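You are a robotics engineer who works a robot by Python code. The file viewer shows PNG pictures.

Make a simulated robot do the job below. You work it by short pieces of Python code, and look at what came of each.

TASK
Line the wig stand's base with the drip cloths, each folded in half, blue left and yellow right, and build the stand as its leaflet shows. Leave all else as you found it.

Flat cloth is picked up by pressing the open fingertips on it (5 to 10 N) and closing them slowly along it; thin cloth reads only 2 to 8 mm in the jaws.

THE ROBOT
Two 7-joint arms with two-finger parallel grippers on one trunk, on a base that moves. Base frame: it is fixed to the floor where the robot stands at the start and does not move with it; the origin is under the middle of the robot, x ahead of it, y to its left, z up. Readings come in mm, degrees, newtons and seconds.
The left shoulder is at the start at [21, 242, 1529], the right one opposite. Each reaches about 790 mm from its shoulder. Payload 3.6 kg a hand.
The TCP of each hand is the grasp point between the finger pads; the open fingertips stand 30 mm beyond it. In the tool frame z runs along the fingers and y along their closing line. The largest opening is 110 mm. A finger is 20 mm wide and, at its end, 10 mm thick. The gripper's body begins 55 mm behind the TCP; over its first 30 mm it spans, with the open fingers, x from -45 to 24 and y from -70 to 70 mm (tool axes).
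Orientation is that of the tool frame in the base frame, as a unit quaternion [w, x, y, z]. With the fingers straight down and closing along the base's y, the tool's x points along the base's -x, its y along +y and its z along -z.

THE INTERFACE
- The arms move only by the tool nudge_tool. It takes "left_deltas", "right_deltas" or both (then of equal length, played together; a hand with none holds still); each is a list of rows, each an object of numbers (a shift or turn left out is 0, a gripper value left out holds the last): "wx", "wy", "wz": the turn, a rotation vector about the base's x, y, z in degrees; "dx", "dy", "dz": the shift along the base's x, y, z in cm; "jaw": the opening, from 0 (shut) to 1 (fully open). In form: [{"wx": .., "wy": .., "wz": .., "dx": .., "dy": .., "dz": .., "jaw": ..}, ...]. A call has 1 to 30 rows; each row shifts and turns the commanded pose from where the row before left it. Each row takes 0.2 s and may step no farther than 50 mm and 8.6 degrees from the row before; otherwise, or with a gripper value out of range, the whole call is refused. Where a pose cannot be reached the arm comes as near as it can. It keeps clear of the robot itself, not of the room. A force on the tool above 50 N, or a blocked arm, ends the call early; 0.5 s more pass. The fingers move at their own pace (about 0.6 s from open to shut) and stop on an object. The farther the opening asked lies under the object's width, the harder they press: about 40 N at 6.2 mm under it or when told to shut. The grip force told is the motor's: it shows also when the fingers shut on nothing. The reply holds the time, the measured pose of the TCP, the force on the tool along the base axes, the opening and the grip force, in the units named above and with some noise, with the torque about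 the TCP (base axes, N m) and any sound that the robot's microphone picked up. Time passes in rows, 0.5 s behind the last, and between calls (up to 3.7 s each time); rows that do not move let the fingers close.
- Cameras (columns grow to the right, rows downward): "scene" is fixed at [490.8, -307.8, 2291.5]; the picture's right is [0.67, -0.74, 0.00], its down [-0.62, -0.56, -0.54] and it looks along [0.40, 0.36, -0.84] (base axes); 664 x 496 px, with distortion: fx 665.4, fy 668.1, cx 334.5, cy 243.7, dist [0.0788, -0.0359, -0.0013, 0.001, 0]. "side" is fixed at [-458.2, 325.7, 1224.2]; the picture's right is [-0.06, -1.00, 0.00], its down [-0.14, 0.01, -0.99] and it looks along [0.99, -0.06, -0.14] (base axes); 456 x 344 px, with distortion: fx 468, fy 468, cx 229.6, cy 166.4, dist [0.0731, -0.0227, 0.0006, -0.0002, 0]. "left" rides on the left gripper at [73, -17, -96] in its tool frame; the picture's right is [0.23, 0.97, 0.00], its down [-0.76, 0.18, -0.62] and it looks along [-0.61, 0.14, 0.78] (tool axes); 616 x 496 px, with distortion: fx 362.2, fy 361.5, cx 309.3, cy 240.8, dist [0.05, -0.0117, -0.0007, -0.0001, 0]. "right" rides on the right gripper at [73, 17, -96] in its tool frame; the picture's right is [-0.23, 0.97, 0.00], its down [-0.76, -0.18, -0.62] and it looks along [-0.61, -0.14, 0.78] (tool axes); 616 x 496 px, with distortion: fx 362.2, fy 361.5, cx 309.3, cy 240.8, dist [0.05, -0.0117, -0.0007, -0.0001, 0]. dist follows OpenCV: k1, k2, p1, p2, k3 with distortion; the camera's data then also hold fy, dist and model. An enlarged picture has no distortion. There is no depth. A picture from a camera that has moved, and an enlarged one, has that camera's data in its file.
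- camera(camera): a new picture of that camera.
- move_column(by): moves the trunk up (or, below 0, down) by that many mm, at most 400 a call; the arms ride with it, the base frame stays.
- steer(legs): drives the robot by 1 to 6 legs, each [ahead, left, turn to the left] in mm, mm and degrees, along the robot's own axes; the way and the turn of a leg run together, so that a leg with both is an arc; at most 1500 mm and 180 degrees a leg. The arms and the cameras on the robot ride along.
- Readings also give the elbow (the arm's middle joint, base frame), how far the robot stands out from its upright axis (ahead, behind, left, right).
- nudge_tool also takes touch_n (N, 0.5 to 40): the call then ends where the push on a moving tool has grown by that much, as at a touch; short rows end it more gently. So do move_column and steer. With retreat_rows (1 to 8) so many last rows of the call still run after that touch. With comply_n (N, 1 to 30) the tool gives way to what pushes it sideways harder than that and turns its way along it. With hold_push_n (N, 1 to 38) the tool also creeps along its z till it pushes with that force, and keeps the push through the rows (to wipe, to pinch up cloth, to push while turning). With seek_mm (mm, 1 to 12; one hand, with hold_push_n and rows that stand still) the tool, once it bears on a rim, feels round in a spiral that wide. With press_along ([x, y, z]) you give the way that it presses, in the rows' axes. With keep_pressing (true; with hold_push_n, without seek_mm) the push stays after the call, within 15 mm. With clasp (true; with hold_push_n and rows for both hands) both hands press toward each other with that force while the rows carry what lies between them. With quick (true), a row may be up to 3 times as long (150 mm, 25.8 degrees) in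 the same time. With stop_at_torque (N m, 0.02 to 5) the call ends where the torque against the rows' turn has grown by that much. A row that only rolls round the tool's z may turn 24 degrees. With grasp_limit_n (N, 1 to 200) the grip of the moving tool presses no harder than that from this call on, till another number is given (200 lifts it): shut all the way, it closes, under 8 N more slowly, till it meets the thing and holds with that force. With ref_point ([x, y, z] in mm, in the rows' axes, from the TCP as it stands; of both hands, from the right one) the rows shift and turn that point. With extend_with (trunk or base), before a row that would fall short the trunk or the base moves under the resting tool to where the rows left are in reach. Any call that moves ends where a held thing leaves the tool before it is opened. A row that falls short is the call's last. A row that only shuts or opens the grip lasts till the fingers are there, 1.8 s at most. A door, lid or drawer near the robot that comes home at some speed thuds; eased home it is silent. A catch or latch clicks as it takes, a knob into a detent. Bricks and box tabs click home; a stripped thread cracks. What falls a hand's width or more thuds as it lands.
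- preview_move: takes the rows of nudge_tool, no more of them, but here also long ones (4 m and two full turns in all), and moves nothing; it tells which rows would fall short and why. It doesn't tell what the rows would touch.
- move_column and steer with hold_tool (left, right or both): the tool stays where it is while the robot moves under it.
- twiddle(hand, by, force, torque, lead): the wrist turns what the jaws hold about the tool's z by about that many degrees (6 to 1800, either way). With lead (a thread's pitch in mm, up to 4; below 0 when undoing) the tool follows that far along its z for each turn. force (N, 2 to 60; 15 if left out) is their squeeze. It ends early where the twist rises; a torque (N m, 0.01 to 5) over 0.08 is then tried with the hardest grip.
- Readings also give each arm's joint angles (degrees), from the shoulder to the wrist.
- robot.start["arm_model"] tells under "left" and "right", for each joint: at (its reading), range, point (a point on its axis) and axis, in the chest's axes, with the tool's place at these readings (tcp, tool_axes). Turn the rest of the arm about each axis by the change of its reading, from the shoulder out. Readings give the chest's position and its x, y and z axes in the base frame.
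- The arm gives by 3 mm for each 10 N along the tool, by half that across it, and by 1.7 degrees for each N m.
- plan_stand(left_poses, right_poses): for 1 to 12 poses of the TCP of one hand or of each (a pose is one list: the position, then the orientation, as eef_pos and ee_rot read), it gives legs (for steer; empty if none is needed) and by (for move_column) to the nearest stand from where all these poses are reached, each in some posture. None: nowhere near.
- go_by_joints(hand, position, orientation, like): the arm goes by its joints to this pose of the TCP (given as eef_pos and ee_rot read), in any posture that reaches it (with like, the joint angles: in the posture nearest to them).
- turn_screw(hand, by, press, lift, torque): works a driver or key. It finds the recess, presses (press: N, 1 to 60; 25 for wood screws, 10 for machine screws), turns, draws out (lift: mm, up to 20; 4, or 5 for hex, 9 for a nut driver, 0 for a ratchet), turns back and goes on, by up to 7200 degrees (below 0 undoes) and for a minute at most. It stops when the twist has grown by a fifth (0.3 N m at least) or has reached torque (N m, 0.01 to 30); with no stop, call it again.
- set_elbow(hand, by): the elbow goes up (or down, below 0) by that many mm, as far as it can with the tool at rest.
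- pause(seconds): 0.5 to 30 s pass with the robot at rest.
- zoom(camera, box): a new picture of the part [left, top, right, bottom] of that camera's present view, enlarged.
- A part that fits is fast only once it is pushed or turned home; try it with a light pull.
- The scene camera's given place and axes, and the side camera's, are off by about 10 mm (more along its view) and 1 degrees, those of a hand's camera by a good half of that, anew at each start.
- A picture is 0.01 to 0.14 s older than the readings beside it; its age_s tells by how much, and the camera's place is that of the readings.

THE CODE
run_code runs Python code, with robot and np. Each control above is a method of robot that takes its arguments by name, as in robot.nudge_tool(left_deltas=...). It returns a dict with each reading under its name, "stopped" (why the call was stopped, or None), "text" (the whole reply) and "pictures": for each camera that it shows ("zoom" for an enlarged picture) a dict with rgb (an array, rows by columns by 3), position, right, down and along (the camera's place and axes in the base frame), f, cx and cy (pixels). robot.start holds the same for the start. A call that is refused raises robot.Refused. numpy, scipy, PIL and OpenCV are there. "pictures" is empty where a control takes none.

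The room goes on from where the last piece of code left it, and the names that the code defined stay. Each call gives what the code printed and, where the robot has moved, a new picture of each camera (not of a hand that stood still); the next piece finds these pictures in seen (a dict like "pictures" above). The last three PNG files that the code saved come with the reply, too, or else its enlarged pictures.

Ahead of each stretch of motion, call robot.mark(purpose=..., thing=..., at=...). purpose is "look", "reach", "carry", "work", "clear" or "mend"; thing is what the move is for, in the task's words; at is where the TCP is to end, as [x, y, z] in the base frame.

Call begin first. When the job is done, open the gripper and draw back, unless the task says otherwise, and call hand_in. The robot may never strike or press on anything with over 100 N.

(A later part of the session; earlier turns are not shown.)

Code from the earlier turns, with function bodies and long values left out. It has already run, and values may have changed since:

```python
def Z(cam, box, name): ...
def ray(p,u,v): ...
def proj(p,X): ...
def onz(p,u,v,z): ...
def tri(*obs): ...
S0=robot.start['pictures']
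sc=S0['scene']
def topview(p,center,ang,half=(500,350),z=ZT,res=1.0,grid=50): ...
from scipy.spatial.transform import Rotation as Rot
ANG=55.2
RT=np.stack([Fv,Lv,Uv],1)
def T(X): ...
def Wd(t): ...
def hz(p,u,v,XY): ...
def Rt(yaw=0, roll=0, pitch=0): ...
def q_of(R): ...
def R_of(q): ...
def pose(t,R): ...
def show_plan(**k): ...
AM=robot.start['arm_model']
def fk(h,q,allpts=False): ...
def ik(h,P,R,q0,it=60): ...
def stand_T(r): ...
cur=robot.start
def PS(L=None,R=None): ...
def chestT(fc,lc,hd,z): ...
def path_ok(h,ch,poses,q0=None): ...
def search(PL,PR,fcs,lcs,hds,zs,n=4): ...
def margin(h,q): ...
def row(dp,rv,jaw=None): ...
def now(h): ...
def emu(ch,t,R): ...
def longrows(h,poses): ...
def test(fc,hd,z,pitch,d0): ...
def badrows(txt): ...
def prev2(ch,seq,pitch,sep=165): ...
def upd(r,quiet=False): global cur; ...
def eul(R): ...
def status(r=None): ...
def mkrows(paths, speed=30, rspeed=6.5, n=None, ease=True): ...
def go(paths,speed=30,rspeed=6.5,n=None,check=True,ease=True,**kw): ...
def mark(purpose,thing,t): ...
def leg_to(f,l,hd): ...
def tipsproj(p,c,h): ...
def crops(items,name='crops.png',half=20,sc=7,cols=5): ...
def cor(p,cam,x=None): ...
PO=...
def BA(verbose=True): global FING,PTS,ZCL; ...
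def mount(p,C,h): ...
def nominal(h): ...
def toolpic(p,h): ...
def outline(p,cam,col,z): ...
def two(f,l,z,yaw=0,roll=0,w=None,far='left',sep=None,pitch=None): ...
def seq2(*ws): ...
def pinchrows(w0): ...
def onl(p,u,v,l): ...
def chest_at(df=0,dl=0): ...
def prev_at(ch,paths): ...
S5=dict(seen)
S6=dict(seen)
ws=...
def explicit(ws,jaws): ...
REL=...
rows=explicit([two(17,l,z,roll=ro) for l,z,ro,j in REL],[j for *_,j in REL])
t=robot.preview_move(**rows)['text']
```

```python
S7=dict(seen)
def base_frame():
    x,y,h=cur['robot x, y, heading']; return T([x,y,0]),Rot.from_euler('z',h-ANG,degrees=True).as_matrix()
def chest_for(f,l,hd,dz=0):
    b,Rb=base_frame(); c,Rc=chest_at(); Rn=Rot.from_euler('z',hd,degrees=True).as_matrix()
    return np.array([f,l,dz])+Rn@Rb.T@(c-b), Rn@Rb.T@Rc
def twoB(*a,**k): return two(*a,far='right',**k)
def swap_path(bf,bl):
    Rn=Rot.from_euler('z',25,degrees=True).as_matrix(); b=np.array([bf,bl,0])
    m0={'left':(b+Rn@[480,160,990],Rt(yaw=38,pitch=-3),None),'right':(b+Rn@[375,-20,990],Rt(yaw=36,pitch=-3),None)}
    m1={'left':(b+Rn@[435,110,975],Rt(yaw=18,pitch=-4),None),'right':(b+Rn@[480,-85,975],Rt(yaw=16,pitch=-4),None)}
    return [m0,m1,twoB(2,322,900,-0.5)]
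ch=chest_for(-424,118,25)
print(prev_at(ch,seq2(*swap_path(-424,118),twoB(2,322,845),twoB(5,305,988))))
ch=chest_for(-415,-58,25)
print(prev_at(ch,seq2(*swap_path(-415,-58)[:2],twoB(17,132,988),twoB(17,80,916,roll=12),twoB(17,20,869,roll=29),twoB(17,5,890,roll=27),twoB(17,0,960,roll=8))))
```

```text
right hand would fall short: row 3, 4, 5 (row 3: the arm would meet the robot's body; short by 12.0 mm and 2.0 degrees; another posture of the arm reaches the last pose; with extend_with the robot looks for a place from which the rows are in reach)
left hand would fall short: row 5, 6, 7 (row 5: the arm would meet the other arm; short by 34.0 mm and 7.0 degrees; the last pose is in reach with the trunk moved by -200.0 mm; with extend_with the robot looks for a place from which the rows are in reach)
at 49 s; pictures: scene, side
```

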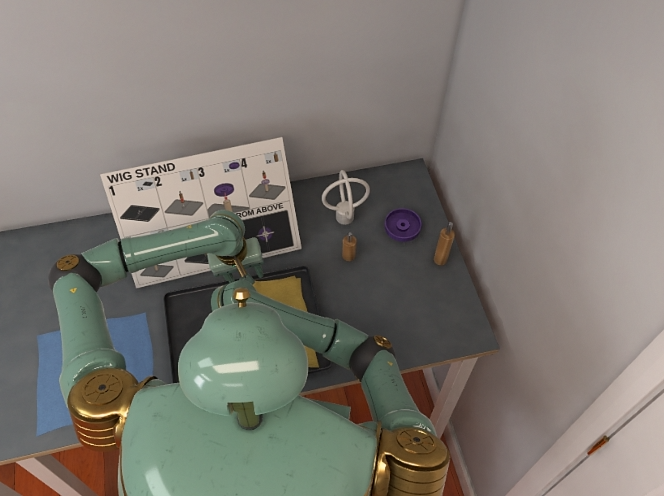

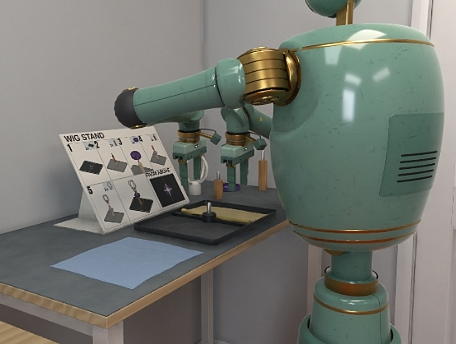

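```python
for h in ('left','right'): print(h,cur[h+'_joint angles'],T(cur[h+'_elbow']))
def sols(h,ch,t,R,n=60,seed=0):
    rng=np.random.default_rng(seed); lo,hi=np.array(AM[h]['range']).T; c,Rc=ch; out=[]
    for k in range(n):
        q0=np.array([50,10,-50,80,0,0,0])+rng.uniform(-1,1,7)*[40,30,60,30,160,160,160]
        q,e=ik(h,Rc.T@(np.array(t,float)-c),Rc.T@RT.T@R,np.clip(q0,lo,hi))
        if e<5e-3: out.append((q,c+Rc@fk(h,q,True)[2][3]))
    out.sort(key=lambda s:(s[0][5]>0,s[0][6]>0,s[1][2])); return out
for ch,w in ((chest_for(-424,118,25),twoB(2,322,851)),(chest_for(-415,-58,25),twoB(17,20,869,roll=29))):
    for h in ('left','right'):
        s=sols(h,ch,*w[h][:2]); print(h,len(s))
        for q,e in s[::3]: print('   ',q,e)
```

```text
left [78.5, 40.7, -83.4, 101.7, 102.2, -95.9, 114.8] [  27.3  261.8 1190.6]
right [57.0, -10.9, -72.5, 93.8, 147.8, 164.9, 166.9] [-214.2 -257.  1084.3]
left 41
    [  19.3   -7.   -30.2  100.2   60.  -146.7   65.6] [-365.6  352.8  970.1]
    [  15.6  -14.1  -23.6  100.2   48.9 -145.3   55.2] [-368.1  313.1  972.6]
    [  24.    -0.1  -37.6  100.2   68.8 -144.6   73.5] [-359.4  393.8  974.7]
    [  13.   -20.8  -17.9  100.3   37.4 -141.6   44.4] [-367.5  278.5  980.4]
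    [  30.6    7.2  -47.   100.2   75.8 -138.2   79.5] [-347.8  439.1  989.3]
    [  50.    18.5  -71.7  100.2   84.2 -116.1   85.4] [-308.5  517.7 1053. ]
    [ 68.8  20.7 -94.6 100.2  88.3 -94.9  86.9] [-268.8  547.3 1126.7]
    [  83.9   17.2 -112.9  100.2   91.3  -76.7   87. ] [-236.5  544.1 1191.7]
    [ 107.8   -2.4 -145.   100.2  100.5  -37.7   82.4] [-186.4  461.4 1307.5]
    [  65.    20.8  -90.   100.2 -153.3   99.2 -154.1] [-276.8  544.3 1111.2]
    [  97.7    8.7 -130.7  100.2 -115.2   56.6 -124.4] [-206.4  513.  1257.8]
    [ 107.7   -2.4 -145.   100.2  -98.9   37.7 -116.9] [-186.4  461.5 1307.4]
    [ 16.1 -13.2 -24.4 100.2 113.9 145.6 120.1] [-368.1  318.1  971.9]
    [ 14.5 -16.7 -21.3 100.2 110.4 144.1 117. ] [-368.2  299.4  975. ]
right 43
    [  47.6  -15.5  -21.3   52.9   39.6 -116.8   90. ] [-113.8   97.6 1061.4]
    [  46.4  -19.2  -13.3   52.8   30.8 -116.4   85.5] [-126.8  109.  1061.8]
    [  46.1  -20.4  -10.8   52.9   28.1 -116.1   84. ] [-130.7  112.5 1062.2]
    [  46.1  -20.9   -9.8   52.8   26.9 -115.9   83.4] [-132.2  114.1 1062.7]
    [  50.2  -10.5  -32.5   52.9   51.2 -115.8   95.4] [ -94.5   83.1 1065.6]
    [  51.6   -8.5  -37.4   52.9   55.9 -114.7   97.4] [ -86.1   77.6 1069. ]
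    [ 74.5   2.3 -92.6  52.9  97.2 -88.5 104.8] [ -17.    57.7 1151.5]
    [  81.2    1.2 -107.2   52.9  107.4  -79.4  103.1] [ -11.1   65.9 1179.4]
    [  93.2   -6.4 -137.1   52.9  132.8  -60.9   93.6] [ -19.9   98.3 1231.4]
    [  47.2  -16.8  -18.5   52.8  138.4  116.7 -169.7] [-118.3  101.6 1061.4]
    [  52.2   -7.8  -39.2   52.9  162.   114.3 -157.4] [ -83.    75.7 1070.5]
    [  52.2   -7.8  -39.2   52.8  162.   114.3 -157.4] [ -83.    75.7 1070.6]
    [  71.1    2.3  -85.4   52.9 -143.1   92.8 -130.2] [ -22.    55.5 1137.9]
    [  77.5    2.   -99.    52.9 -127.3   84.5 -124.7] [ -13.7   60.7 1163.7]
    [  95.7   -9.5 -145.    52.8  -68.7   56.7 -120.8] [ -27.1  109.7 1242. ]
left 17
    [  50.6  -17.1  -85.3   74.2   97.5 -161.4  128.6] [-230.4  161.4 1061.1]
    [  54.5  -17.   -89.4   74.2   98.6 -155.2  126.8] [-219.9  167.2 1073.9]
    [  76.3  -21.  -112.4   74.2  107.7 -121.6  117.9] [-173.5  168.9 1161.4]
    [  76.4  -21.  -112.5   74.3  107.8 -121.5  117.9] [-173.4  168.9 1161.7]
    [  76.   -20.8 -112.    74.3 -156.8  122.1 -146.2] [-174.   169.4 1159.8]
    [  76.4  -21.  -112.5   74.3 -155.8  121.5 -145.7] [-173.4  168.9 1161.7]
right 43
    [  21.3   -5.3    3.8   97.8   60.7 -121.2   69.8] [-173.8 -183.5  972.1]
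    [  21.5   -8.4    6.8   97.8   58.4 -122.8   67.5] [-179.4 -169.3  974.2]
    [  23.9  -18.9   17.6   97.8   49.1 -126.1   58. ] [-194.4 -120.5  989.3]
    [  24.3  -20.    18.8   97.8   47.9 -126.2   56.7] [-195.5 -115.3  991.7]
    [ 36.2  35.3 -44.1  97.8  78.2 -81.8  88.6] [ -56.2 -339.1 1045.4]
    [ 48.1  42.2 -62.6  97.9  80.4 -68.7  91.3] [ -23.5 -353.6 1090.3]
    [ 60.4  45.2 -79.9  97.9  81.8 -57.8  93.3] [  -0.1 -354.6 1130.1]
    [  83.1   43.6 -111.5   97.9   83.5  -38.3   96.8] [  30.8 -333.8 1201.4]
    [  28.    25.5  -28.3   97.8 -161.9   94.8 -152. ] [ -92.2 -309.6 1007.6]
    [  50.1   42.9  -65.4   97.8 -135.9   66.9 -125. ] [ -19.3 -354.4 1096.9]
    [  61.6   45.4  -81.5   97.8 -128.3   56.8 -116.8] [   1.9 -354.2 1133.8]
    [ 103.9   30.5 -144.4   97.8 -104.2   12.6  -82.2] [  45.9 -269.6 1281.8]
    [ 104.2   30.1 -145.    97.9 -105.3   12.   -80.5] [  45.9 -267.9 1283.2]
    [ 104.2   30.1 -145.    97.9 -104.9   12.   -80.9] [  45.9 -267.9 1283.2]
    [ 23.6 -18.1  16.7  97.8 141.1 126.  150. ] [-193.4 -124.5  987.7]
at 49 s; pictures: none, as the robot has not moved
```

```python
zq=Z('scene',[270,350,390,440],'z1.png'); zq2=Z('side',[260,200,456,344],'z2.png')
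LEG=np.array([-128,472,0])
for hd in (-5,5,15,22):
    for nx,ny in ((380,75),(370,95)):
        Rn=Rot.from_euler('z',hd,degrees=True).as_matrix(); b=np.array([-81,322,0])-Rn@[nx,ny,0]
        ch=chest_for(b[0],b[1],hd)
        print(hd,nx,ny,'base',b[:2],'leg',((LEG-b)@Rn)[:2],prev_at(ch,seq2(two(2,322,930,(hd+25)/2),two(2,322,900),two(2,322,845),two(5,315,988)))[:260])
```

```text
-5 380 75 base [-466.1  280.4] leg [320.1 220.3] right hand would fall short: row 3, 4 (row 3: the arm would meet the robot's body; short by 37.0 mm and 0.0 degrees; another posture of the arm reaches the last pose; with extend_with the robot looks for a place from which the rows are in reach)
-5 370 95 base [-457.9  259.6] leg [310.1 240.3] right hand would fall short: row 2, 3, 4 (row 2: the arm would meet the robot's body; short by 6.0 mm and 2.0 degrees; another posture of the arm reaches the last pose; with extend_with the robot looks for a place from which the rows are in reach)
5 380 75 base [-453.   214.2] leg [346.3 228.5] right hand would fall short: row 2, 3, 4 (row 2: the arm would meet the robot's body; short by 5.0 mm and 2.0 degrees; another posture of the arm reaches the last pose; with extend_with the robot looks for a place from which the rows are in reach)
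5 370 95 base [-441.3  195.1] leg [336.3 248.5] right hand would fall short: row 2, 3, 4 (row 2: the arm would meet the robot's body; short by 13.0 mm and 5.0 degrees; another posture of the arm reaches the last pose; with extend_with the robot looks for a place from which the rows are in reach)
15 380 75 base [-428.6  151.2] leg [373.4 232.1] right hand would fall short: row 2, 3, 4 (row 2: the arm would meet the robot's body; short by 12.0 mm and 6.0 degrees; another posture of the arm reaches the last pose; with extend_with the robot looks for a place from which the rows are in reach)
15 370 95 base [-413.8  134.5] leg [363.4 252.1] right hand would fall short: row 2, 3, 4 (row 2: the arm would meet the robot's body; short by 20.0 mm and 10.0 degrees; another posture of the arm reaches the last pose; with extend_with the robot looks for a place from which the rows are in reach)
22 380 75 base [-405.2  110.1] leg [392.6 231.7] right hand would fall short: row 1, 2, 3, 4 (row 1: joint 6, 7 at its end (1 is at the shoulder); short by 24.0 mm and 8.0 degrees; another posture of the arm reaches the last pose; with extend_with the robot looks for a place from which the rows are in reach)
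22 370 95 base [-388.5   95.3] leg [382.6 251.7] right hand would fall short: row 1, 2, 3, 4 (row 1: joint 6, 7 at its end (1 is at the shoulder); short by 25.0 mm and 12.0 degrees; another posture of the arm reaches the last pose; with extend_with the robot looks for a place from which the rows are in reach
at 49 s; pictures: scene, side, z1.png, z2.png
```

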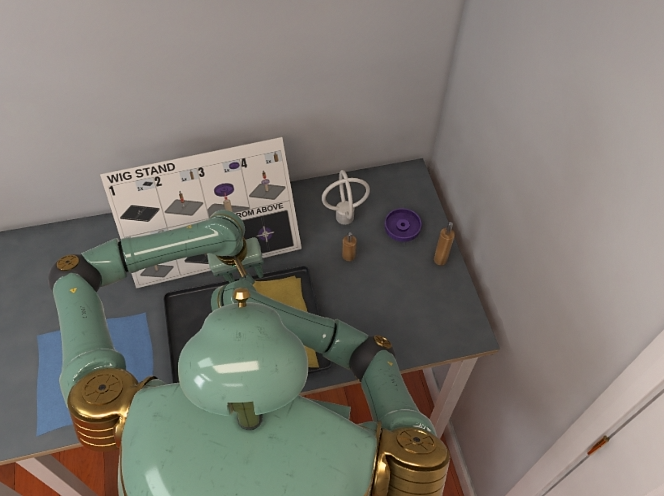

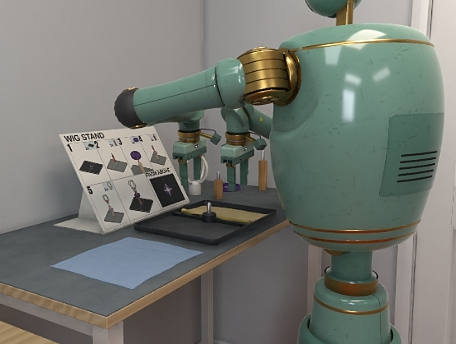

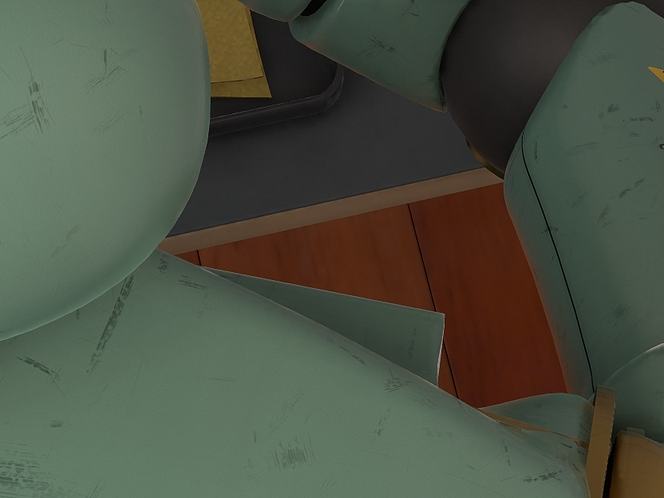

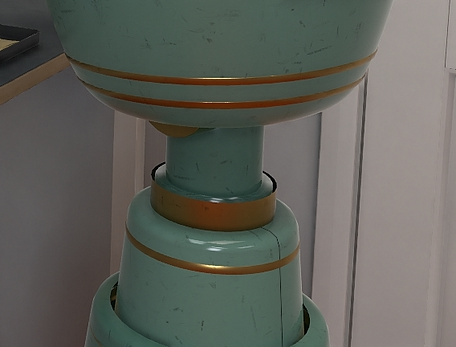

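```python
b,Rb=base_frame()
for z in (150,250,350,500): print(z,[(T(onz(cor(zq,'scene'),u,v,z))-b)@Rb for u,v in ((445,314),(205,267),(437,385))])
ch=chest_for(-424,118,25)
# left arm as the near one, right hand out of the way
for chh,ws in ((chest_for(-424,118,25),[twoB(2,322,930),twoB(2,322,845),twoB(5,305,988)]),(chest_for(-415,-65,25),[twoB(17,132,988),twoB(17,80,916,roll=12),twoB(17,20,869,roll=29),twoB(17,5,890,roll=27),twoB(17,0,960,roll=8)])):
    L=longrows('left',[now('left')]+[emu(chh,*w['left'][:2]) for w in ws])
    Rr=[row((Rb@[50,-280,0])@RT.T,[0,0,-40])]+[row(np.zeros(3),np.zeros(3))]*len(ws)
    print(robot.preview_move(left_deltas=L,right_deltas=Rr)['text'])
# right arm as the far one in its present wrist branch, other headings
for hd,bf,bl in ((25,-424,150),(15,-424,170),(15,-424,200),(8,-424,215)):
    Rn=Rot.from_euler('z',hd,degrees=True).as_matrix(); bb=np.array([bf,bl,0])
    m0={'left':(bb+Rn@[480,160,990],Rt(yaw=hd+13,pitch=-3),None),'right':(bb+Rn@[375,-20,990],Rt(yaw=hd+11,pitch=-3),None)}
    m1={'left':(bb+Rn@[435,110,975],Rt(yaw=hd-3,pitch=-4),None),'right':(bb+Rn@[480,-95,975],Rt(yaw=hd-5,pitch=-4),None)}
    print(hd,bf,bl,'leg',((LEG-bb)@Rn)[:2],prev_at(chest_for(bf,bl,hd),seq2(m0,m1,twoB(2,322,900),twoB(2,322,845),twoB(5,305,988)))[:400])
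```

```text
150 [array([ 526.7, -104.5,  150. ]), array([526.9,  43.1, 150. ]), array([ 482.9, -107.6,  150. ])]
250 [array([ 490.9, -107.3,  250. ]), array([491. ,  33.5, 250. ]), array([ 449.1, -110.3,  250. ])]
350 [array([ 455. , -110.1,  350. ]), array([455.2,  23.8, 350. ]), array([ 415.2, -112.9,  350. ])]
500 [array([ 401.2, -114.2,  500. ]), array([401.3,   9.3, 500. ]), array([ 364.5, -116.8,  500. ])]
left hand would fall short: row 2, 3, 4 (row 2: the arm would meet the other arm; short by 72.0 mm and 23.0 degrees; the last pose is in reach with the trunk moved by -150.0 mm; with extend_with the robot looks for a place from which the rows are in reach)
right hand would fall short: row 1, 2, 3, 4 (row 1: joint 6, 7 at its end (1 is at the shoulder); short by 258.0 mm and 36.0 degrees; another posture of the arm reaches the last pose; with extend_with the robot looks for a place from which the rows are in reach)
left hand would fall short: row 2, 3, 4, 5, 6 (row 2: the arm would meet the other arm; short by 93.0 mm and 28.0 degrees; the last pose is in reach with the trunk moved by -150.0 mm; with extend_with the robot looks for a place from which the rows are in reach)
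right hand would fall short: row 1, 2, 3, 4, 5, 6 (row 1: joint 6, 7 at its end (1 is at the shoulder); short by 258.0 mm and 36.0 degrees; another posture of the arm reaches the last pose; with extend_with the robot looks for a place from which the rows are in reach)
25 -424 150 leg [404.4 166.7] right hand would fall short: row 4 (row 4: the arm would meet the robot's body; short by 40.0 mm and 0.0 degrees; another posture of the arm reaches the last pose; with extend_with the robot looks for a place from which the rows are in reach)
15 -424 170 leg [364.1 215.1] right hand would fall short: row 3, 4, 5 (row 3: the arm would meet the robot's body; short by 12.0 mm and 1.0 degrees; another posture of the arm reaches the last pose; with extend_with the robot looks for a place from which the rows are in reach)
15 -424 200 leg [356.3 186.1] right hand would fall short: row 4 (row 4: the arm would meet the robot's body; short by 40.0 mm and 0.0 degrees; another posture of the arm reaches the last pose; with extend_with the robot looks for a place from which the rows are in reach)
8 -424 215 leg [328.9 213.3] right hand would fall short: row 3, 4, 5 (row 3: the arm would meet the robot's body; short by 9.0 mm and 0.0 degrees; another posture of the arm reaches the last pose; with extend_with the robot looks for a place from which the rows are in reach)
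at 49 s; pictures: scene, side
```

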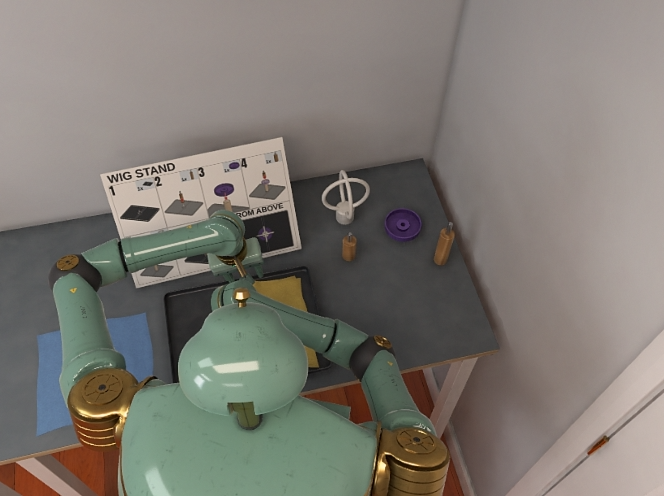

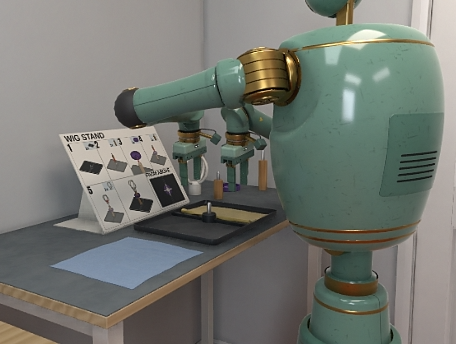

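```python
def simj(h,q0,q1,ch,n=9):
    c,Rc=ch
    for s in np.linspace(0,1,n):
        q=np.array(q0)*(1-s)+np.array(q1)*s; p,R,pts,_=fk(h,q,True)
        print(round(s,2),'tcp',c+Rc@p,'wrist',c+Rc@pts[5],'elbow',c+Rc@pts[3])
ch=chest_for(-424,125,25); Rn=Rot.from_euler('z',25,degrees=True).as_matrix(); bb=np.array([-424,125,0])
tgt=bb+Rn@[490,-170,1000]; Rg=Rt(yaw=10,pitch=-4); c,Rc=ch
qf,e=ik('right',Rc.T@(tgt-c),Rc.T@RT.T@Rg,[70,30,-80,90,90,-90,100]); print(tgt,qf,e)
simj('right',cur['right_joint angles'],qf,ch)
simj('left',cur['left_joint angles'],cur['left_joint angles'],ch,1)
print('leaflet top',T(tri((cor(sc,'scene'),100,174),(cor(S0['side'],'side'),59,135))[0]),T(tri((cor(sc,'scene'),283,138),(cor(S0['side'],'side'),153,126))[0]))
```

```text
[  91.9  178.  1000. ] [  80.3   35.8  -83.2   97.4  108.9 -108.6  110.7] 1.4856223429228618e-05
0.0 tcp [-158.8  356.1  990.8] wrist [-188.   363.1 1178.4] elbow [ -91.7  107.  1083.8]
0.12 tcp [ -34.4  400.1 1027.2] wrist [-152.9  350.6 1167.2] elbow [ -65.8   85.1 1091.7]
0.25 tcp [  32.9  439.5 1107.7] wrist [-116.9  335.  1160. ] elbow [ -42.2   61.3 1102.3]
0.38 tcp [  32.2  467.  1182. ] wrist [ -80.7  316.3 1156.7] elbow [ -21.4   36.  1115.2]
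0.5 tcp [ -12.5  475.1 1206.3] wrist [ -45.1  294.6 1157. ] elbow [  -3.9    9.3 1129.9]
0.62 tcp [ -55.8  454.2 1167.5] wrist [ -10.7  269.7 1160.9] elbow [  10.2  -18.6 1146. ]
0.75 tcp [ -57.1  395.7 1088.9] wrist [  21.8  241.9 1167.9] elbow [  20.5  -47.5 1162.9]
0.88 tcp [  -1.9  299.3 1017.9] wrist [  51.7  211.3 1177.6] elbow [  26.8  -77.1 1180.2]
1.0 tcp [  91.9  178.  1000. ] wrist [  78.6  178.  1189.6] elbow [  29.1 -107.1 1197.3]
0.0 tcp [-52.3 483.  990.3] wrist [ -81.8  489.1 1177.9] elbow [-332.3  633.4 1192.7]
leaflet top [ 344.9  225.5 1111.9] [ 366.6 -194.9 1111.9]
at 49 s; pictures: none, as the robot has not moved
```

```python
mark('reach','blue drip cloth',[-52,483,990])
upd(robot.steer(legs=[leg_to(-426,122,25)]))
b,Rb=base_frame()
mark('reach','blue drip cloth',b+Rb@[440,-190,990])
go({'right':[(b+Rb@[385,-20,985],Rt(yaw=40,pitch=-4),None),(b+Rb@[440,-190,990],Rt(yaw=25,pitch=-8),None)]},speed=38)
print(cur['right_joint angles'])
ch=chest_at(); c,Rc=ch; tgt=b+Rb@[510,-130,990]; Rg=Rt(yaw=5,pitch=-4)
qf,e=ik('right',Rc.T@(tgt-c),Rc.T@RT.T@Rg,[70,30,-80,90,90,-90,100]); print(tgt,qf,e)
simj('right',cur['right_joint angles'],qf,ch)
```

```text
left T [-52.1 480.8 990.7] rpy [-2.  -9.  49.2] F [-0.3 -0.6  0.4] w 56.2 g 0.0
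right T [-160.5  354.3  990.2] rpy [-2.4 -9.  49.3] F [-0.5  0.9  0.2] w 55.8 g 0.1
base [-423.8  121.7] 24.6 chest [-396.7  138.2 1263.3] t 51.8
left T [-49.5 478.4 990. ] rpy [-2.  -8.9 49.2] F [0.  0.5 0.6] w 56.2 g 0.1
right T [ 56.9 131.9 987.4] rpy [ 0.2 -8.  24.8] F [ 0.6  0.2 -0.1] w 55.8 g 0.0
base [-423.7  121.6] 24.5 chest [-397.6  135.9 1264.3] t 54.6
  > right joints allow a turn about the tool's z of: [20.0, -340.0]
[41.8, 28.0, -37.8, 112.9, 149.0, 161.8, 155.0]
[ 94.1 215.8 990. ] [  80.    27.5  -83.5   88.3  107.1 -107.6  113.9] 1.135850524209507e-05
0.0 tcp [ 55.7 129.3 988.6] wrist [  29.1  128.6 1176.7] elbow [ -54.5 -117.5 1049.3]
0.12 tcp [ 161.1  148.5 1038.4] wrist [  31.6  147.6 1177.4] elbow [ -40.4 -108.6 1063.6]
0.25 tcp [ 214.9  200.  1129.7] wrist [  34.4  164.6 1177.5] elbow [ -27.4 -100.4 1079.1]
0.38 tcp [ 198.4  274.6 1213.7] wrist [  38.1  179.5 1177.2] elbow [ -15.6  -93.  1095.7]
0.5 tcp [ 127.7  348.1 1244.2] wrist [  42.9  192.  1176.7] elbow [  -5.   -86.3 1113.2]
0.62 tcp [  45.9  390.1 1202.9] wrist [  49.4  202.  1176.2] elbow [   4.4  -80.5 1131.6]
0.75 tcp [   1.1  378.8 1111.6] wrist [  57.7  209.3 1176.2] elbow [  12.5  -75.4 1150.7]
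0.88 tcp [  19.9  313.  1022.3] wrist [  68.1  214.  1177.1] elbow [  19.3  -71.3 1170.5]
1.0 tcp [ 94.1 215.8 990. ] wrist [  80.7  215.8 1179.5] elbow [  24.8  -68.  1190.9]
at 55 s; pictures: scene, right, left, side
```

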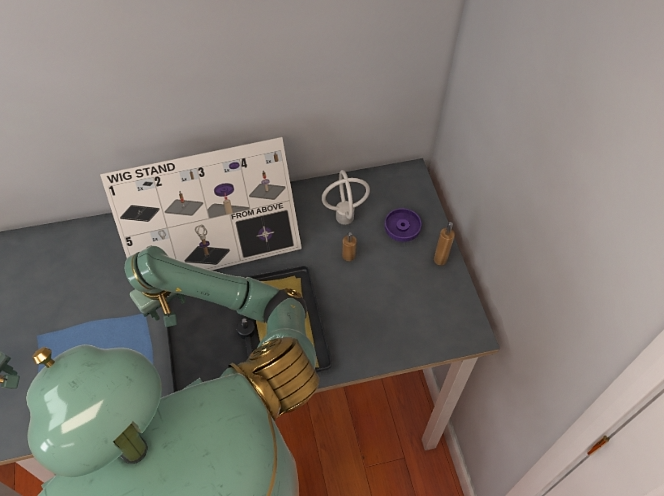

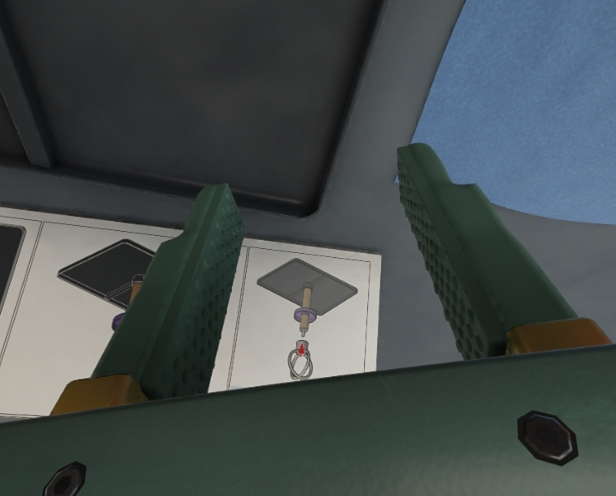

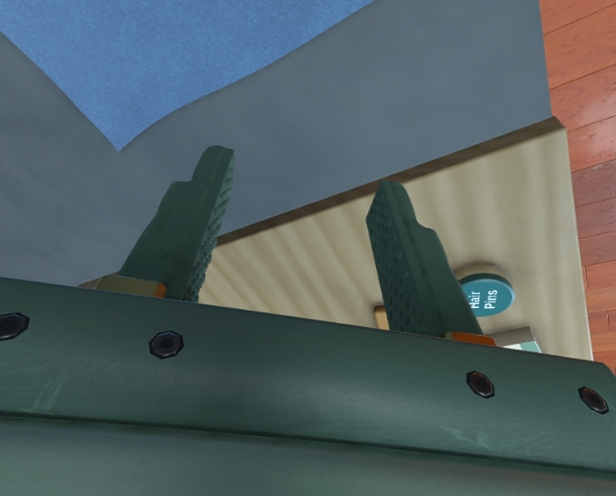

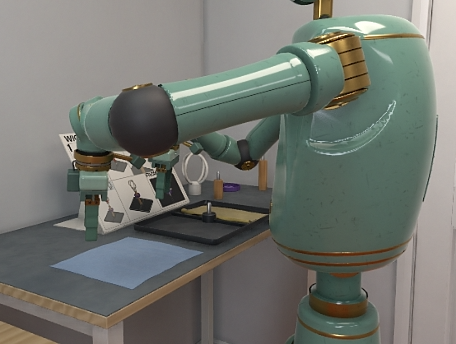

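```python
S8=dict(seen)
tgt=np.array([80,135,990.]); Rg=Rt(yaw=0,pitch=-4)
qf,e=ik('right',Rc.T@(tgt-c),Rc.T@RT.T@Rg,[70,30,-80,90,90,-90,100]); print(qf,e)
simj('right',cur['right_joint angles'],qf,ch)
mark('reach','blue drip cloth',tgt)
try:
    upd(robot.go_by_joints(hand='right',position=[float(v) for v in Wd(tgt)],orientation=[float(v) for v in q_of(Rg)],like=[float(v) for v in qf]))
    print(cur['right_joint angles'])
except robot.Refused as ex: print('refused',ex)
```

```text
[  78.3   42.5  -83.5  104.4  106.9 -106.8  119.8] 3.793308687471874e-05
0.0 tcp [ 55.7 129.3 988.6] wrist [  29.1  128.6 1176.7] elbow [ -54.5 -117.5 1049.3]
0.12 tcp [ 161.1  139.  1043.9] wrist [  28.6  138.6 1180.1] elbow [ -39.9 -118.6 1066.1]
0.25 tcp [ 211.3  181.7 1140.7] wrist [  29.3  145.9 1182. ] elbow [ -26.9 -120.5 1083.7]
0.38 tcp [ 189.2  247.2 1225.8] wrist [  31.4  150.7 1182.7] elbow [ -15.5 -123.2 1101.8]
0.5 tcp [ 115.1  310.3 1252.6] wrist [  35.1  152.9 1182.5] elbow [  -5.7 -126.8 1120.2]
0.62 tcp [  34.   340.7 1206.5] wrist [  40.5  152.4 1181.7] elbow [   2.4 -131.3 1138.9]
0.75 tcp [  -8.4  317.6 1112.7] wrist [  47.7  149.3 1180.8] elbow [   8.8 -136.6 1157.6]
0.88 tcp [  10.5  241.1 1023.6] wrist [  56.5  143.4 1179.9] elbow [  13.6 -142.8 1176.1]
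1.0 tcp [ 80. 135. 990.] wrist [  66.6  135.  1179.5] elbow [  16.7 -149.8 1194.3]
left T [-49.5 478.5 990. ] rpy [-2.  -8.9 49.2] F [-0.4  0.1 -0.8] w 56.2 g 0.0
right T [ 80.9 135.2 989.9] rpy [ 0.1 -4.2 -0.4] F [ 0.3 -0.3  0.6] w 55.8 g 0.0
base [-423.7  121.6] 24.5 chest [-397.6  136.  1263.8] t 61.8
[79.6, 42.9, -85.0, 104.9, 106.9, -105.5, 119.9]
at 62 s; pictures: scene, right, side
```

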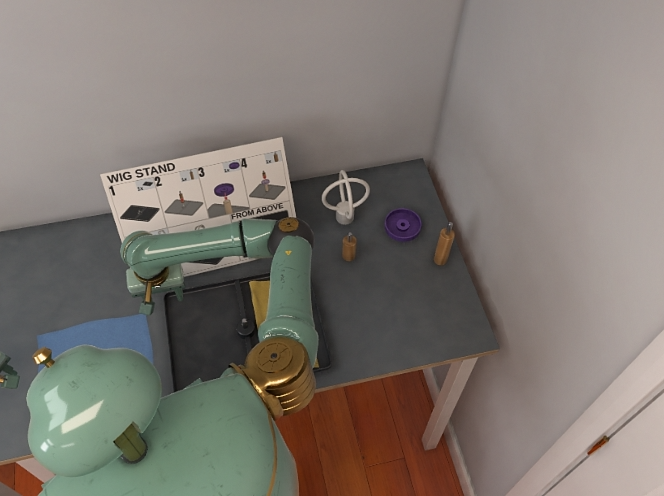

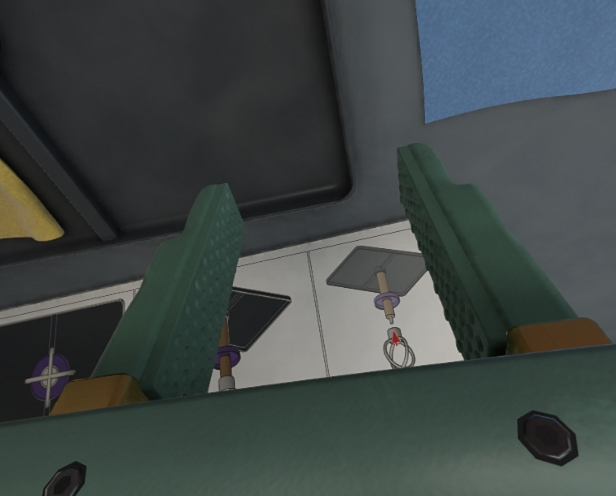

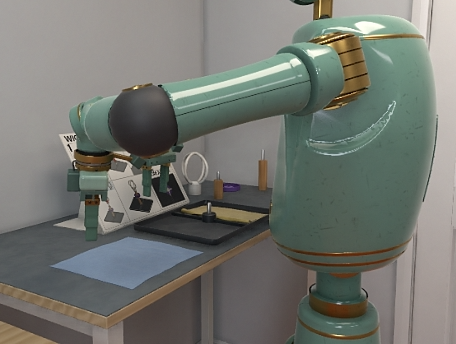

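```python
S9=dict(seen)
PO['bBR'].append(('right',S9['right'],425,123.5)); PO['bBL'].append(('left',S8['left'],119,151)); PO['pin']+=[('right',S5['right'],606,180),('right',S7['right'],395,253)]
BA(False); print({k:PTS[k] for k in ('bBR','bBL','bFR','bFL','pin')})
mid={'left':([-82,385,965],Rt(yaw=18,pitch=-5),None),'right':([84,235,968],Rt(pitch=-4),None)}
print(robot.preview_move(**mkrows(seq2(mid,twoB(1,322,900,-0.5),twoB(1,322,843,-0.5),twoB(5,305,988))))['text'])
mark('reach','blue drip cloth',[-83,322,930])
go(seq2(mid,twoB(1,322,900,-0.5)),speed=30)
```

```text
{'scene': [0.22, -2.66, -3.45, 0.54, 0.86, -0.23], 'side': [6.86, -1.91, -2.76, -0.48, -0.18, -0.16], 'left': [2.0, 1.72, 0.71, -0.08, -0.12, 0.48], 'right': [-3.91, -1.35, 19.36, 0.4, 0.87, -0.34]} [851.2   9.5   0.7  30.1] 20.122080399974536
{'bBR': array([123.4, 199.8, 851.2]), 'bBL': array([119. , 447.9, 851.4]), 'bFR': array([-120. ,  199.2,  851.1]), 'bFL': array([-121.6,  449. ,  851. ]), 'pin': array([ 16.4, -26.9, 911.5])}
every row is in reach
left T [-85.5 324.2 930.8] rpy [-0.2 -4.  -0.5] F [ 1.3  0.6 -0.3] w 56.2 g 0.2
right T [ 81.2 321.3 929.1] rpy [-0.2 -3.6 -0.3] F [ 0.1 -0.3 -0.6] w 55.8 g 0.2
base [-423.7  121.6] 24.5 chest [-397.4  136.  1263.8] t 65.0
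  > left joints allow a turn about the tool's z of: [260.0, -80.0]
  > right joints allow a turn about the tool's z of: [60.0, -280.0]
at 65 s; pictures: scene, right, left, side
```

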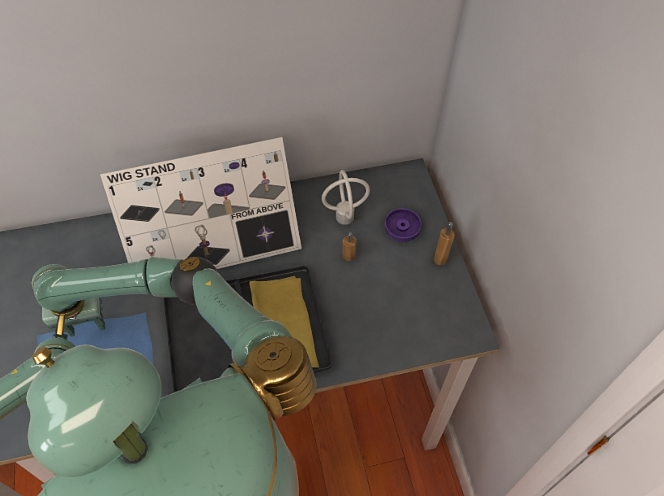

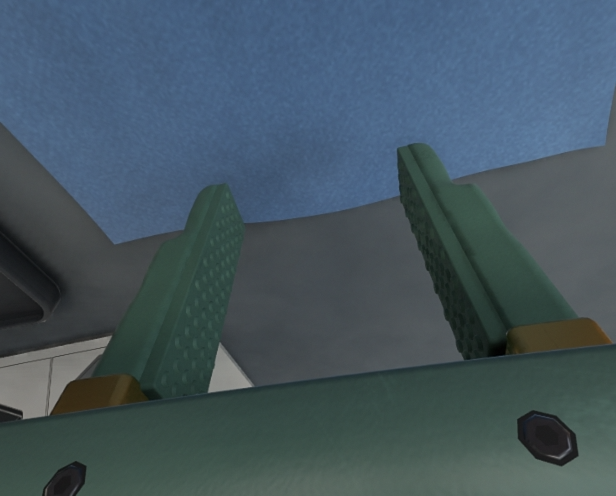

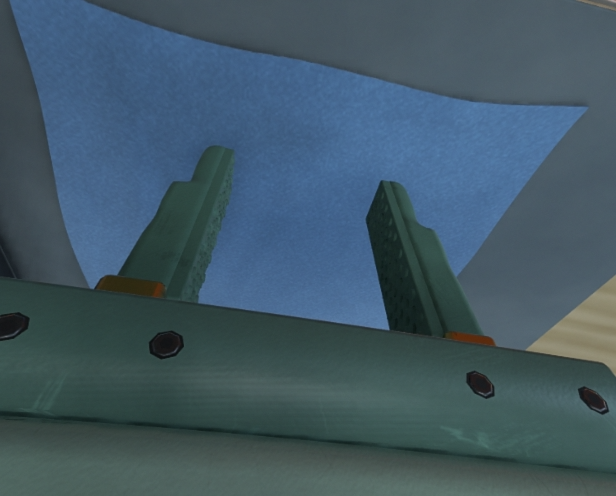

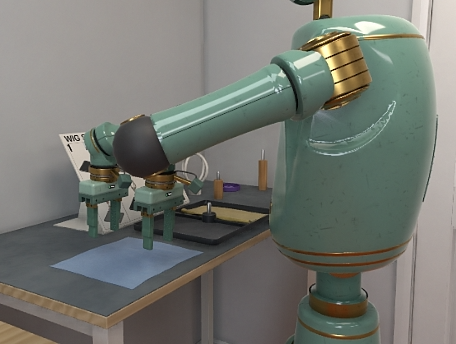

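```python
S10=dict(seen)
print([T(onz(cor(S10['right'],'right'),u,v,851.3)) for u,v in [(114,244),(605,146),(0,121),(615,88)]])
print([T(onz(cor(S10['left'],'left'),u,v,851.3)) for u,v in [(588,107),(10,0),(42,110),(520,190),(62,210),(460,270)]])
for bl in (-58,-75):
    print(prev_at(chest_for(-415,bl,25),seq2(twoB(17,132,988),twoB(17,110,944,roll=4),twoB(17,80,916,roll=12),twoB(17,52,889,roll=20),twoB(17,22,869,roll=29),twoB(17,7,890,roll=27),twoB(17,0,960,roll=8))))
```

```text
[array([122.3, 200.6, 851.3]), array([120.2, 449.3, 851.3]), array([ 49.4, 195.2, 851.3]), array([ 92.9, 445. , 851.3])]
[array([-122. ,  444.8,  851.3]), array([-109.5,  198.4,  851.3]), array([-65.2, 198. , 851.3]), array([-75. , 442.5, 851.3]), array([ -3.2, 192.6, 851.3]), array([ -9. , 442.4, 851.3])]
every row is in reach
every row is in reach
at 65 s; pictures: scene, side
```

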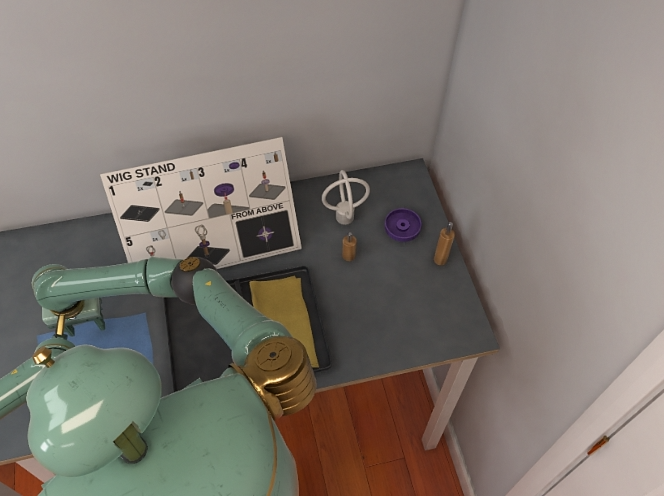

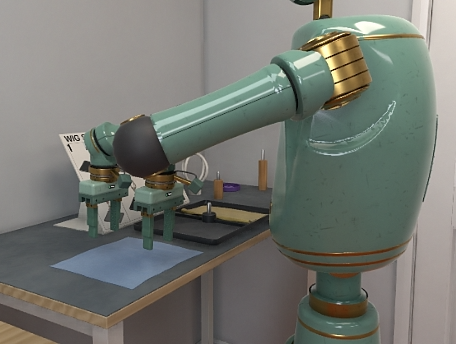

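```python
mark('reach','blue drip cloth',[-83,322,882])
upd(robot.nudge_tool(**mkrows(seq2(twoB(1,321.7,853,0)),speed=11)),True)
mark('work','blue drip cloth',[-83,322,881])
r=upd(robot.nudge_tool(left_deltas=pinchrows(56),right_deltas=pinchrows(56),hold_push_n=7))
```

```text
STOPPED: stopped in row 17 (right hand): the held thing left the tool; the commanded pose is now the measured one
left T [-84.  320.5 880.9] rpy [-0.1 -4.1 -0.3] F [-0.   0.4  1.6] w 5.2 g 0.0
right T [ 80.3 323.1 883.1] rpy [ 0.1 -3.7  0.2] F [-0.7  0.3  1.2] w 4.3 g 0.9
base [-423.7  121.6] 24.5 chest [-396.   137.1 1262.4] t 72.8
  > left joints allow a turn about the tool's z of: [260.0, -80.0]
  > right joints allow a turn about the tool's z of: [60.0, -270.0]
  > stopped in row 17 (right hand): the held thing left the tool; the commanded pose is now the measured one
at 73 s; pictures: scene, right, left, side
```

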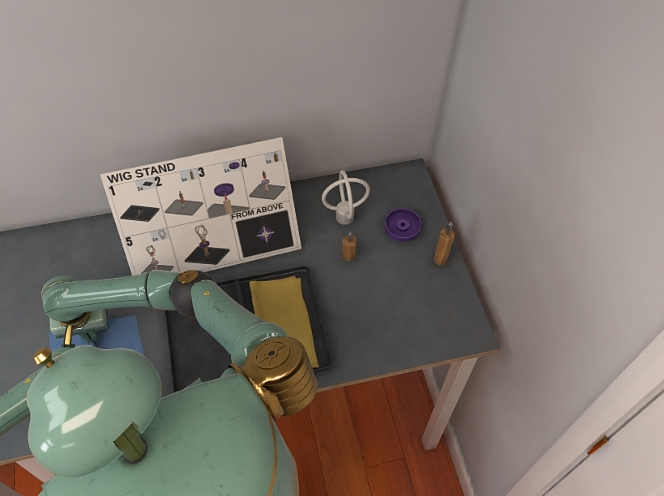

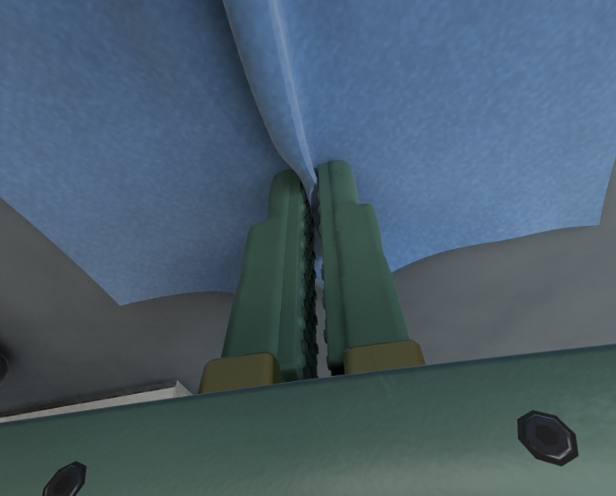

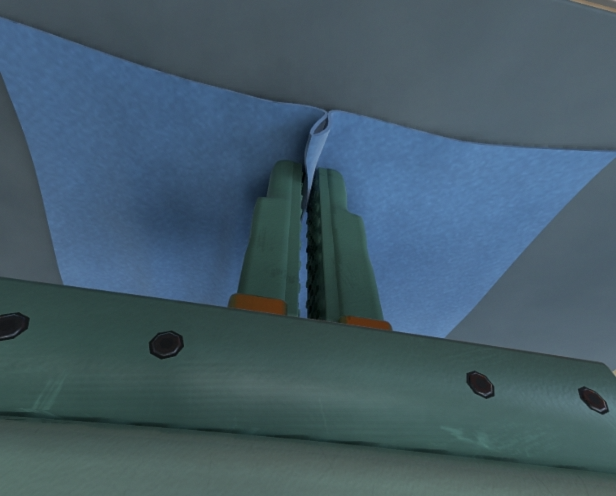

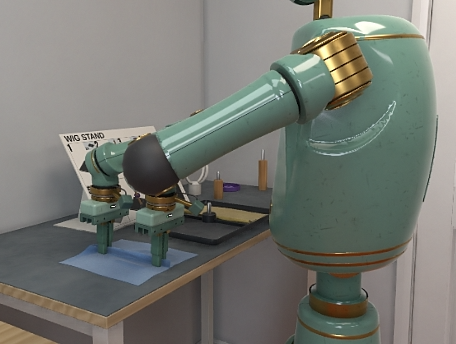

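```python
rows=[dict(jaw=0.0),dict(jaw=0.0)]
r=upd(robot.nudge_tool(left_deltas=rows,right_deltas=rows))
if min(cur['left_gripper_force'],cur['right_gripper_force'])>3 and min(cur['left_width'],cur['right_width'])>1:
    mark('carry','blue drip cloth',[-80,305,1019])
    upd(robot.nudge_tool(**mkrows(seq2(twoB(1,321,900),twoB(5,305,989)),speed=16)))
zq=Z('side',[60,130,220,290],'z1.png')
```

```text
left T [-83.8 320.7 881.1] rpy [-0.1 -4.1 -0.3] F [0.5 0.1 0.5] w 2.1 g 39.9
right T [ 82.1 321.9 881.6] rpy [ 0.1 -3.7  0.2] F [-1.1  0.4  1.9] w 2.2 g 40.3
base [-423.7  121.6] 24.5 chest [-396.1  137.2 1262.6] t 74.0
  > left joints allow a turn about the tool's z of: [260.0, -80.0]
  > right joints allow a turn about the tool's z of: [60.0, -270.0]
left T [ -79.9  304.8 1020.2] rpy [-0.1 -4.1 -0.3] F [-0.2  0.2 -0.5] w 2.1 g 40.4
right T [  84.9  303.4 1016.2] rpy [ 0.1 -4.3 -0.4] F [0.2 0.1 0.1] w 2.2 g 39.8
base [-423.7  121.6] 24.5 chest [-395.7  137.2 1262.5] t 76.2
  > left joints allow a turn about the tool's z of: [290.0, -80.0]
  > right joints allow a turn about the tool's z of: [80.0, -300.0]
at 77 s; pictures: scene, right, left, side, z1.png
```

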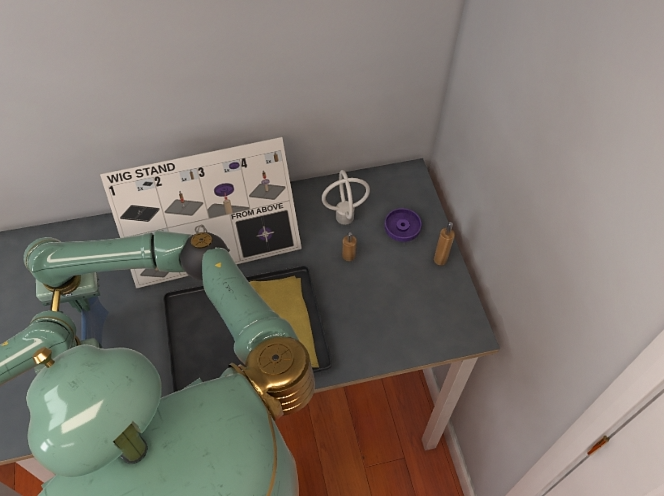

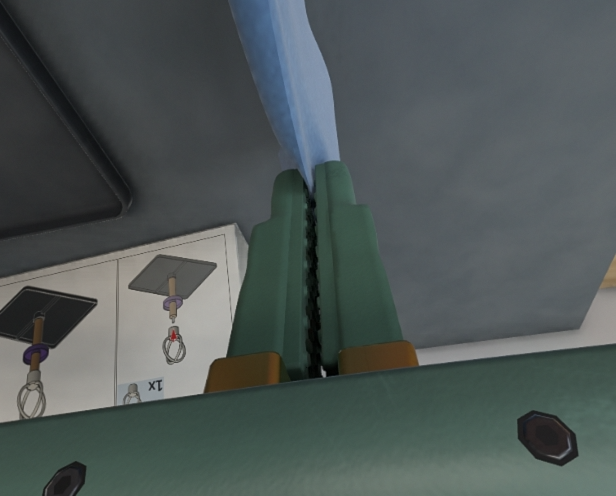

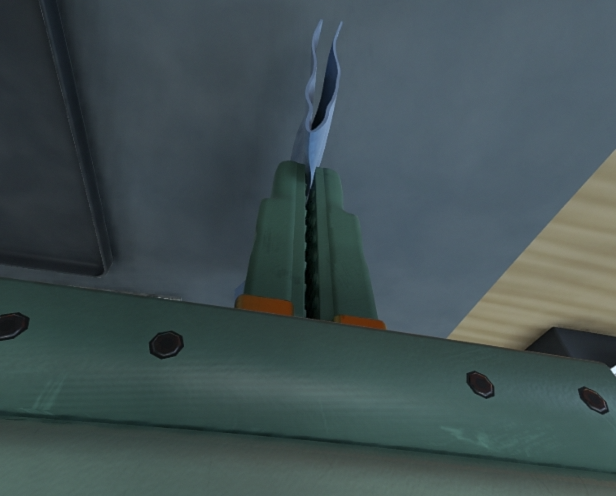

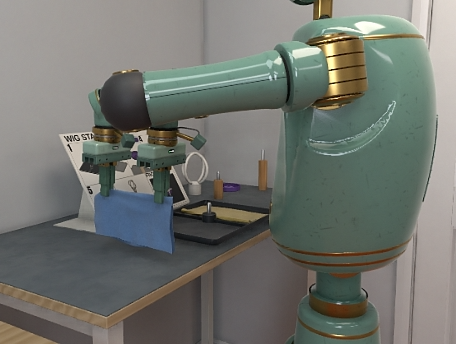

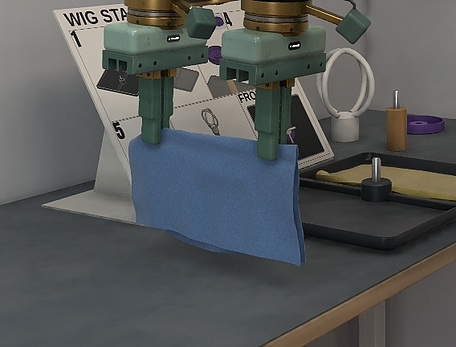

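```python
q=cor(zq,'side'); print([onl(q,u,v,305) for u,v in [(137,224),(215,250),(302,265),(130,138),(297,145)]])
mark('carry','blue drip cloth',[-68,133,1019])
b,Rb=base_frame()
upd(robot.steer(legs=[leg_to(b[0]+10,b[1]-166,24.5)]))
```

```text
[array([121.5, 305. , 886.4]), array([  3.4, 305. , 876.3]), array([-115.2,  305. ,  881. ]), array([127. , 305. , 985.8]), array([-111.3,  305. , 1005.6])]
left T [ -69.   138.1 1018.4] rpy [ 0.  -4.2 -0.1] F [ 0.8 -0.2  0.1] w 2.1 g 40.5
right T [  95.5  137.2 1016.3] rpy [ 0.1 -4.3 -0.2] F [-1.6 -0.6 -0.5] w 2.2 g 40.6
base [-417.2  -47.6] 24.5 chest [-385.3  -32.1 1262.7] t 79.0
at 79 s; pictures: scene, right, left, side
```

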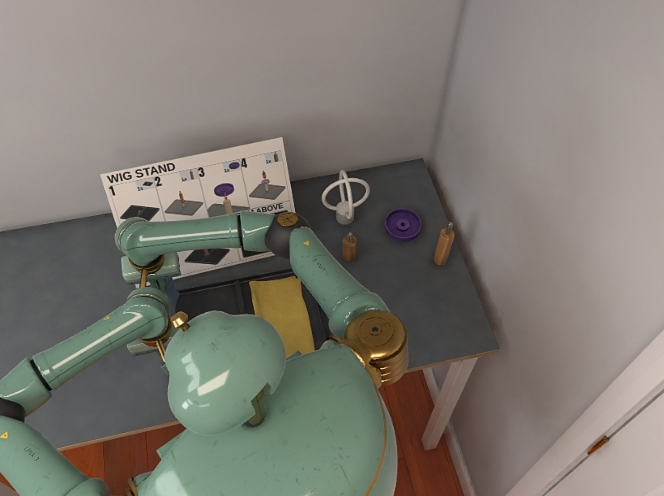

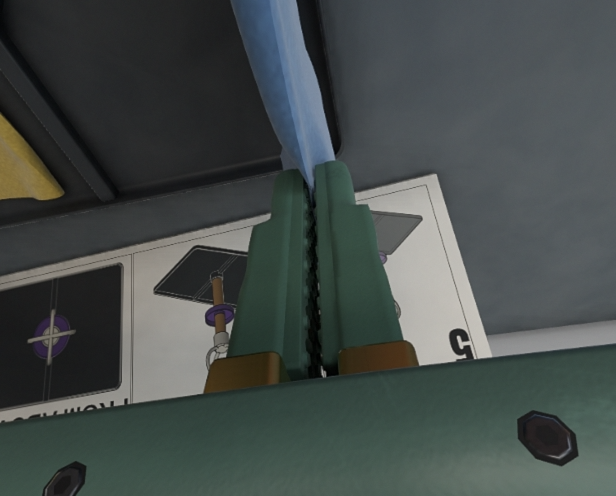

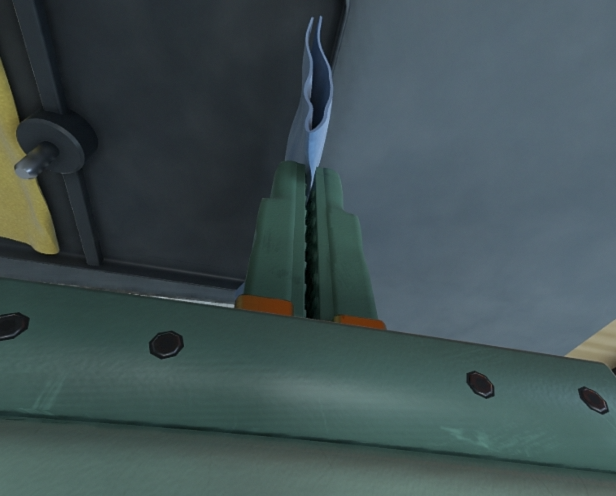

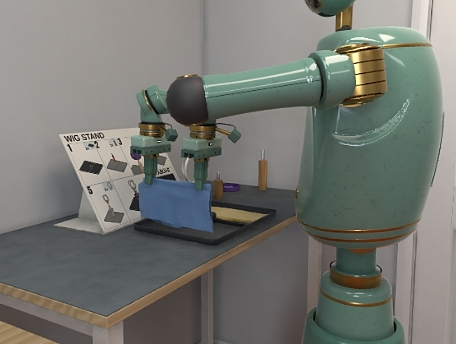

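```python
S11=dict(seen); PO['pin'].append(('left',S11['left'],22,173))
print(T(onz(cor(S11['left'],'left'),22,173,911.5)))
mark('carry','blue drip cloth',[-67,14,896])
go(seq2(twoB(16,132,964),twoB(16,109,944,roll=4),twoB(16,79,916,roll=12),twoB(16,51,889,roll=20),twoB(16,28,869,roll=28)),speed=11,rspeed=3)
zq=Z('side',[120,150,260,260],'z1.png')
```

```text
[ 15.2 -27.4 911.5]
left T [-70.5  14.9 897.1] rpy [27.9 -4.1 -0.1] F [ 0.9 -0.3  0.2] w 2.1 g 40.2
right T [ 95.9  14.6 895.2] rpy [28.4 -4.   0.2] F [-1.7 -0.1  0.2] w 2.2 g 40.0
base [-417.2  -47.2] 24.5 chest [-385.7  -29.5 1264.4] t 83.8
  > left joints allow a turn about the tool's z of: [300.0, -50.0]
  > right joints allow a turn about the tool's z of: [80.0, -260.0]
at 84 s; pictures: scene, right, left, side, z1.png
```

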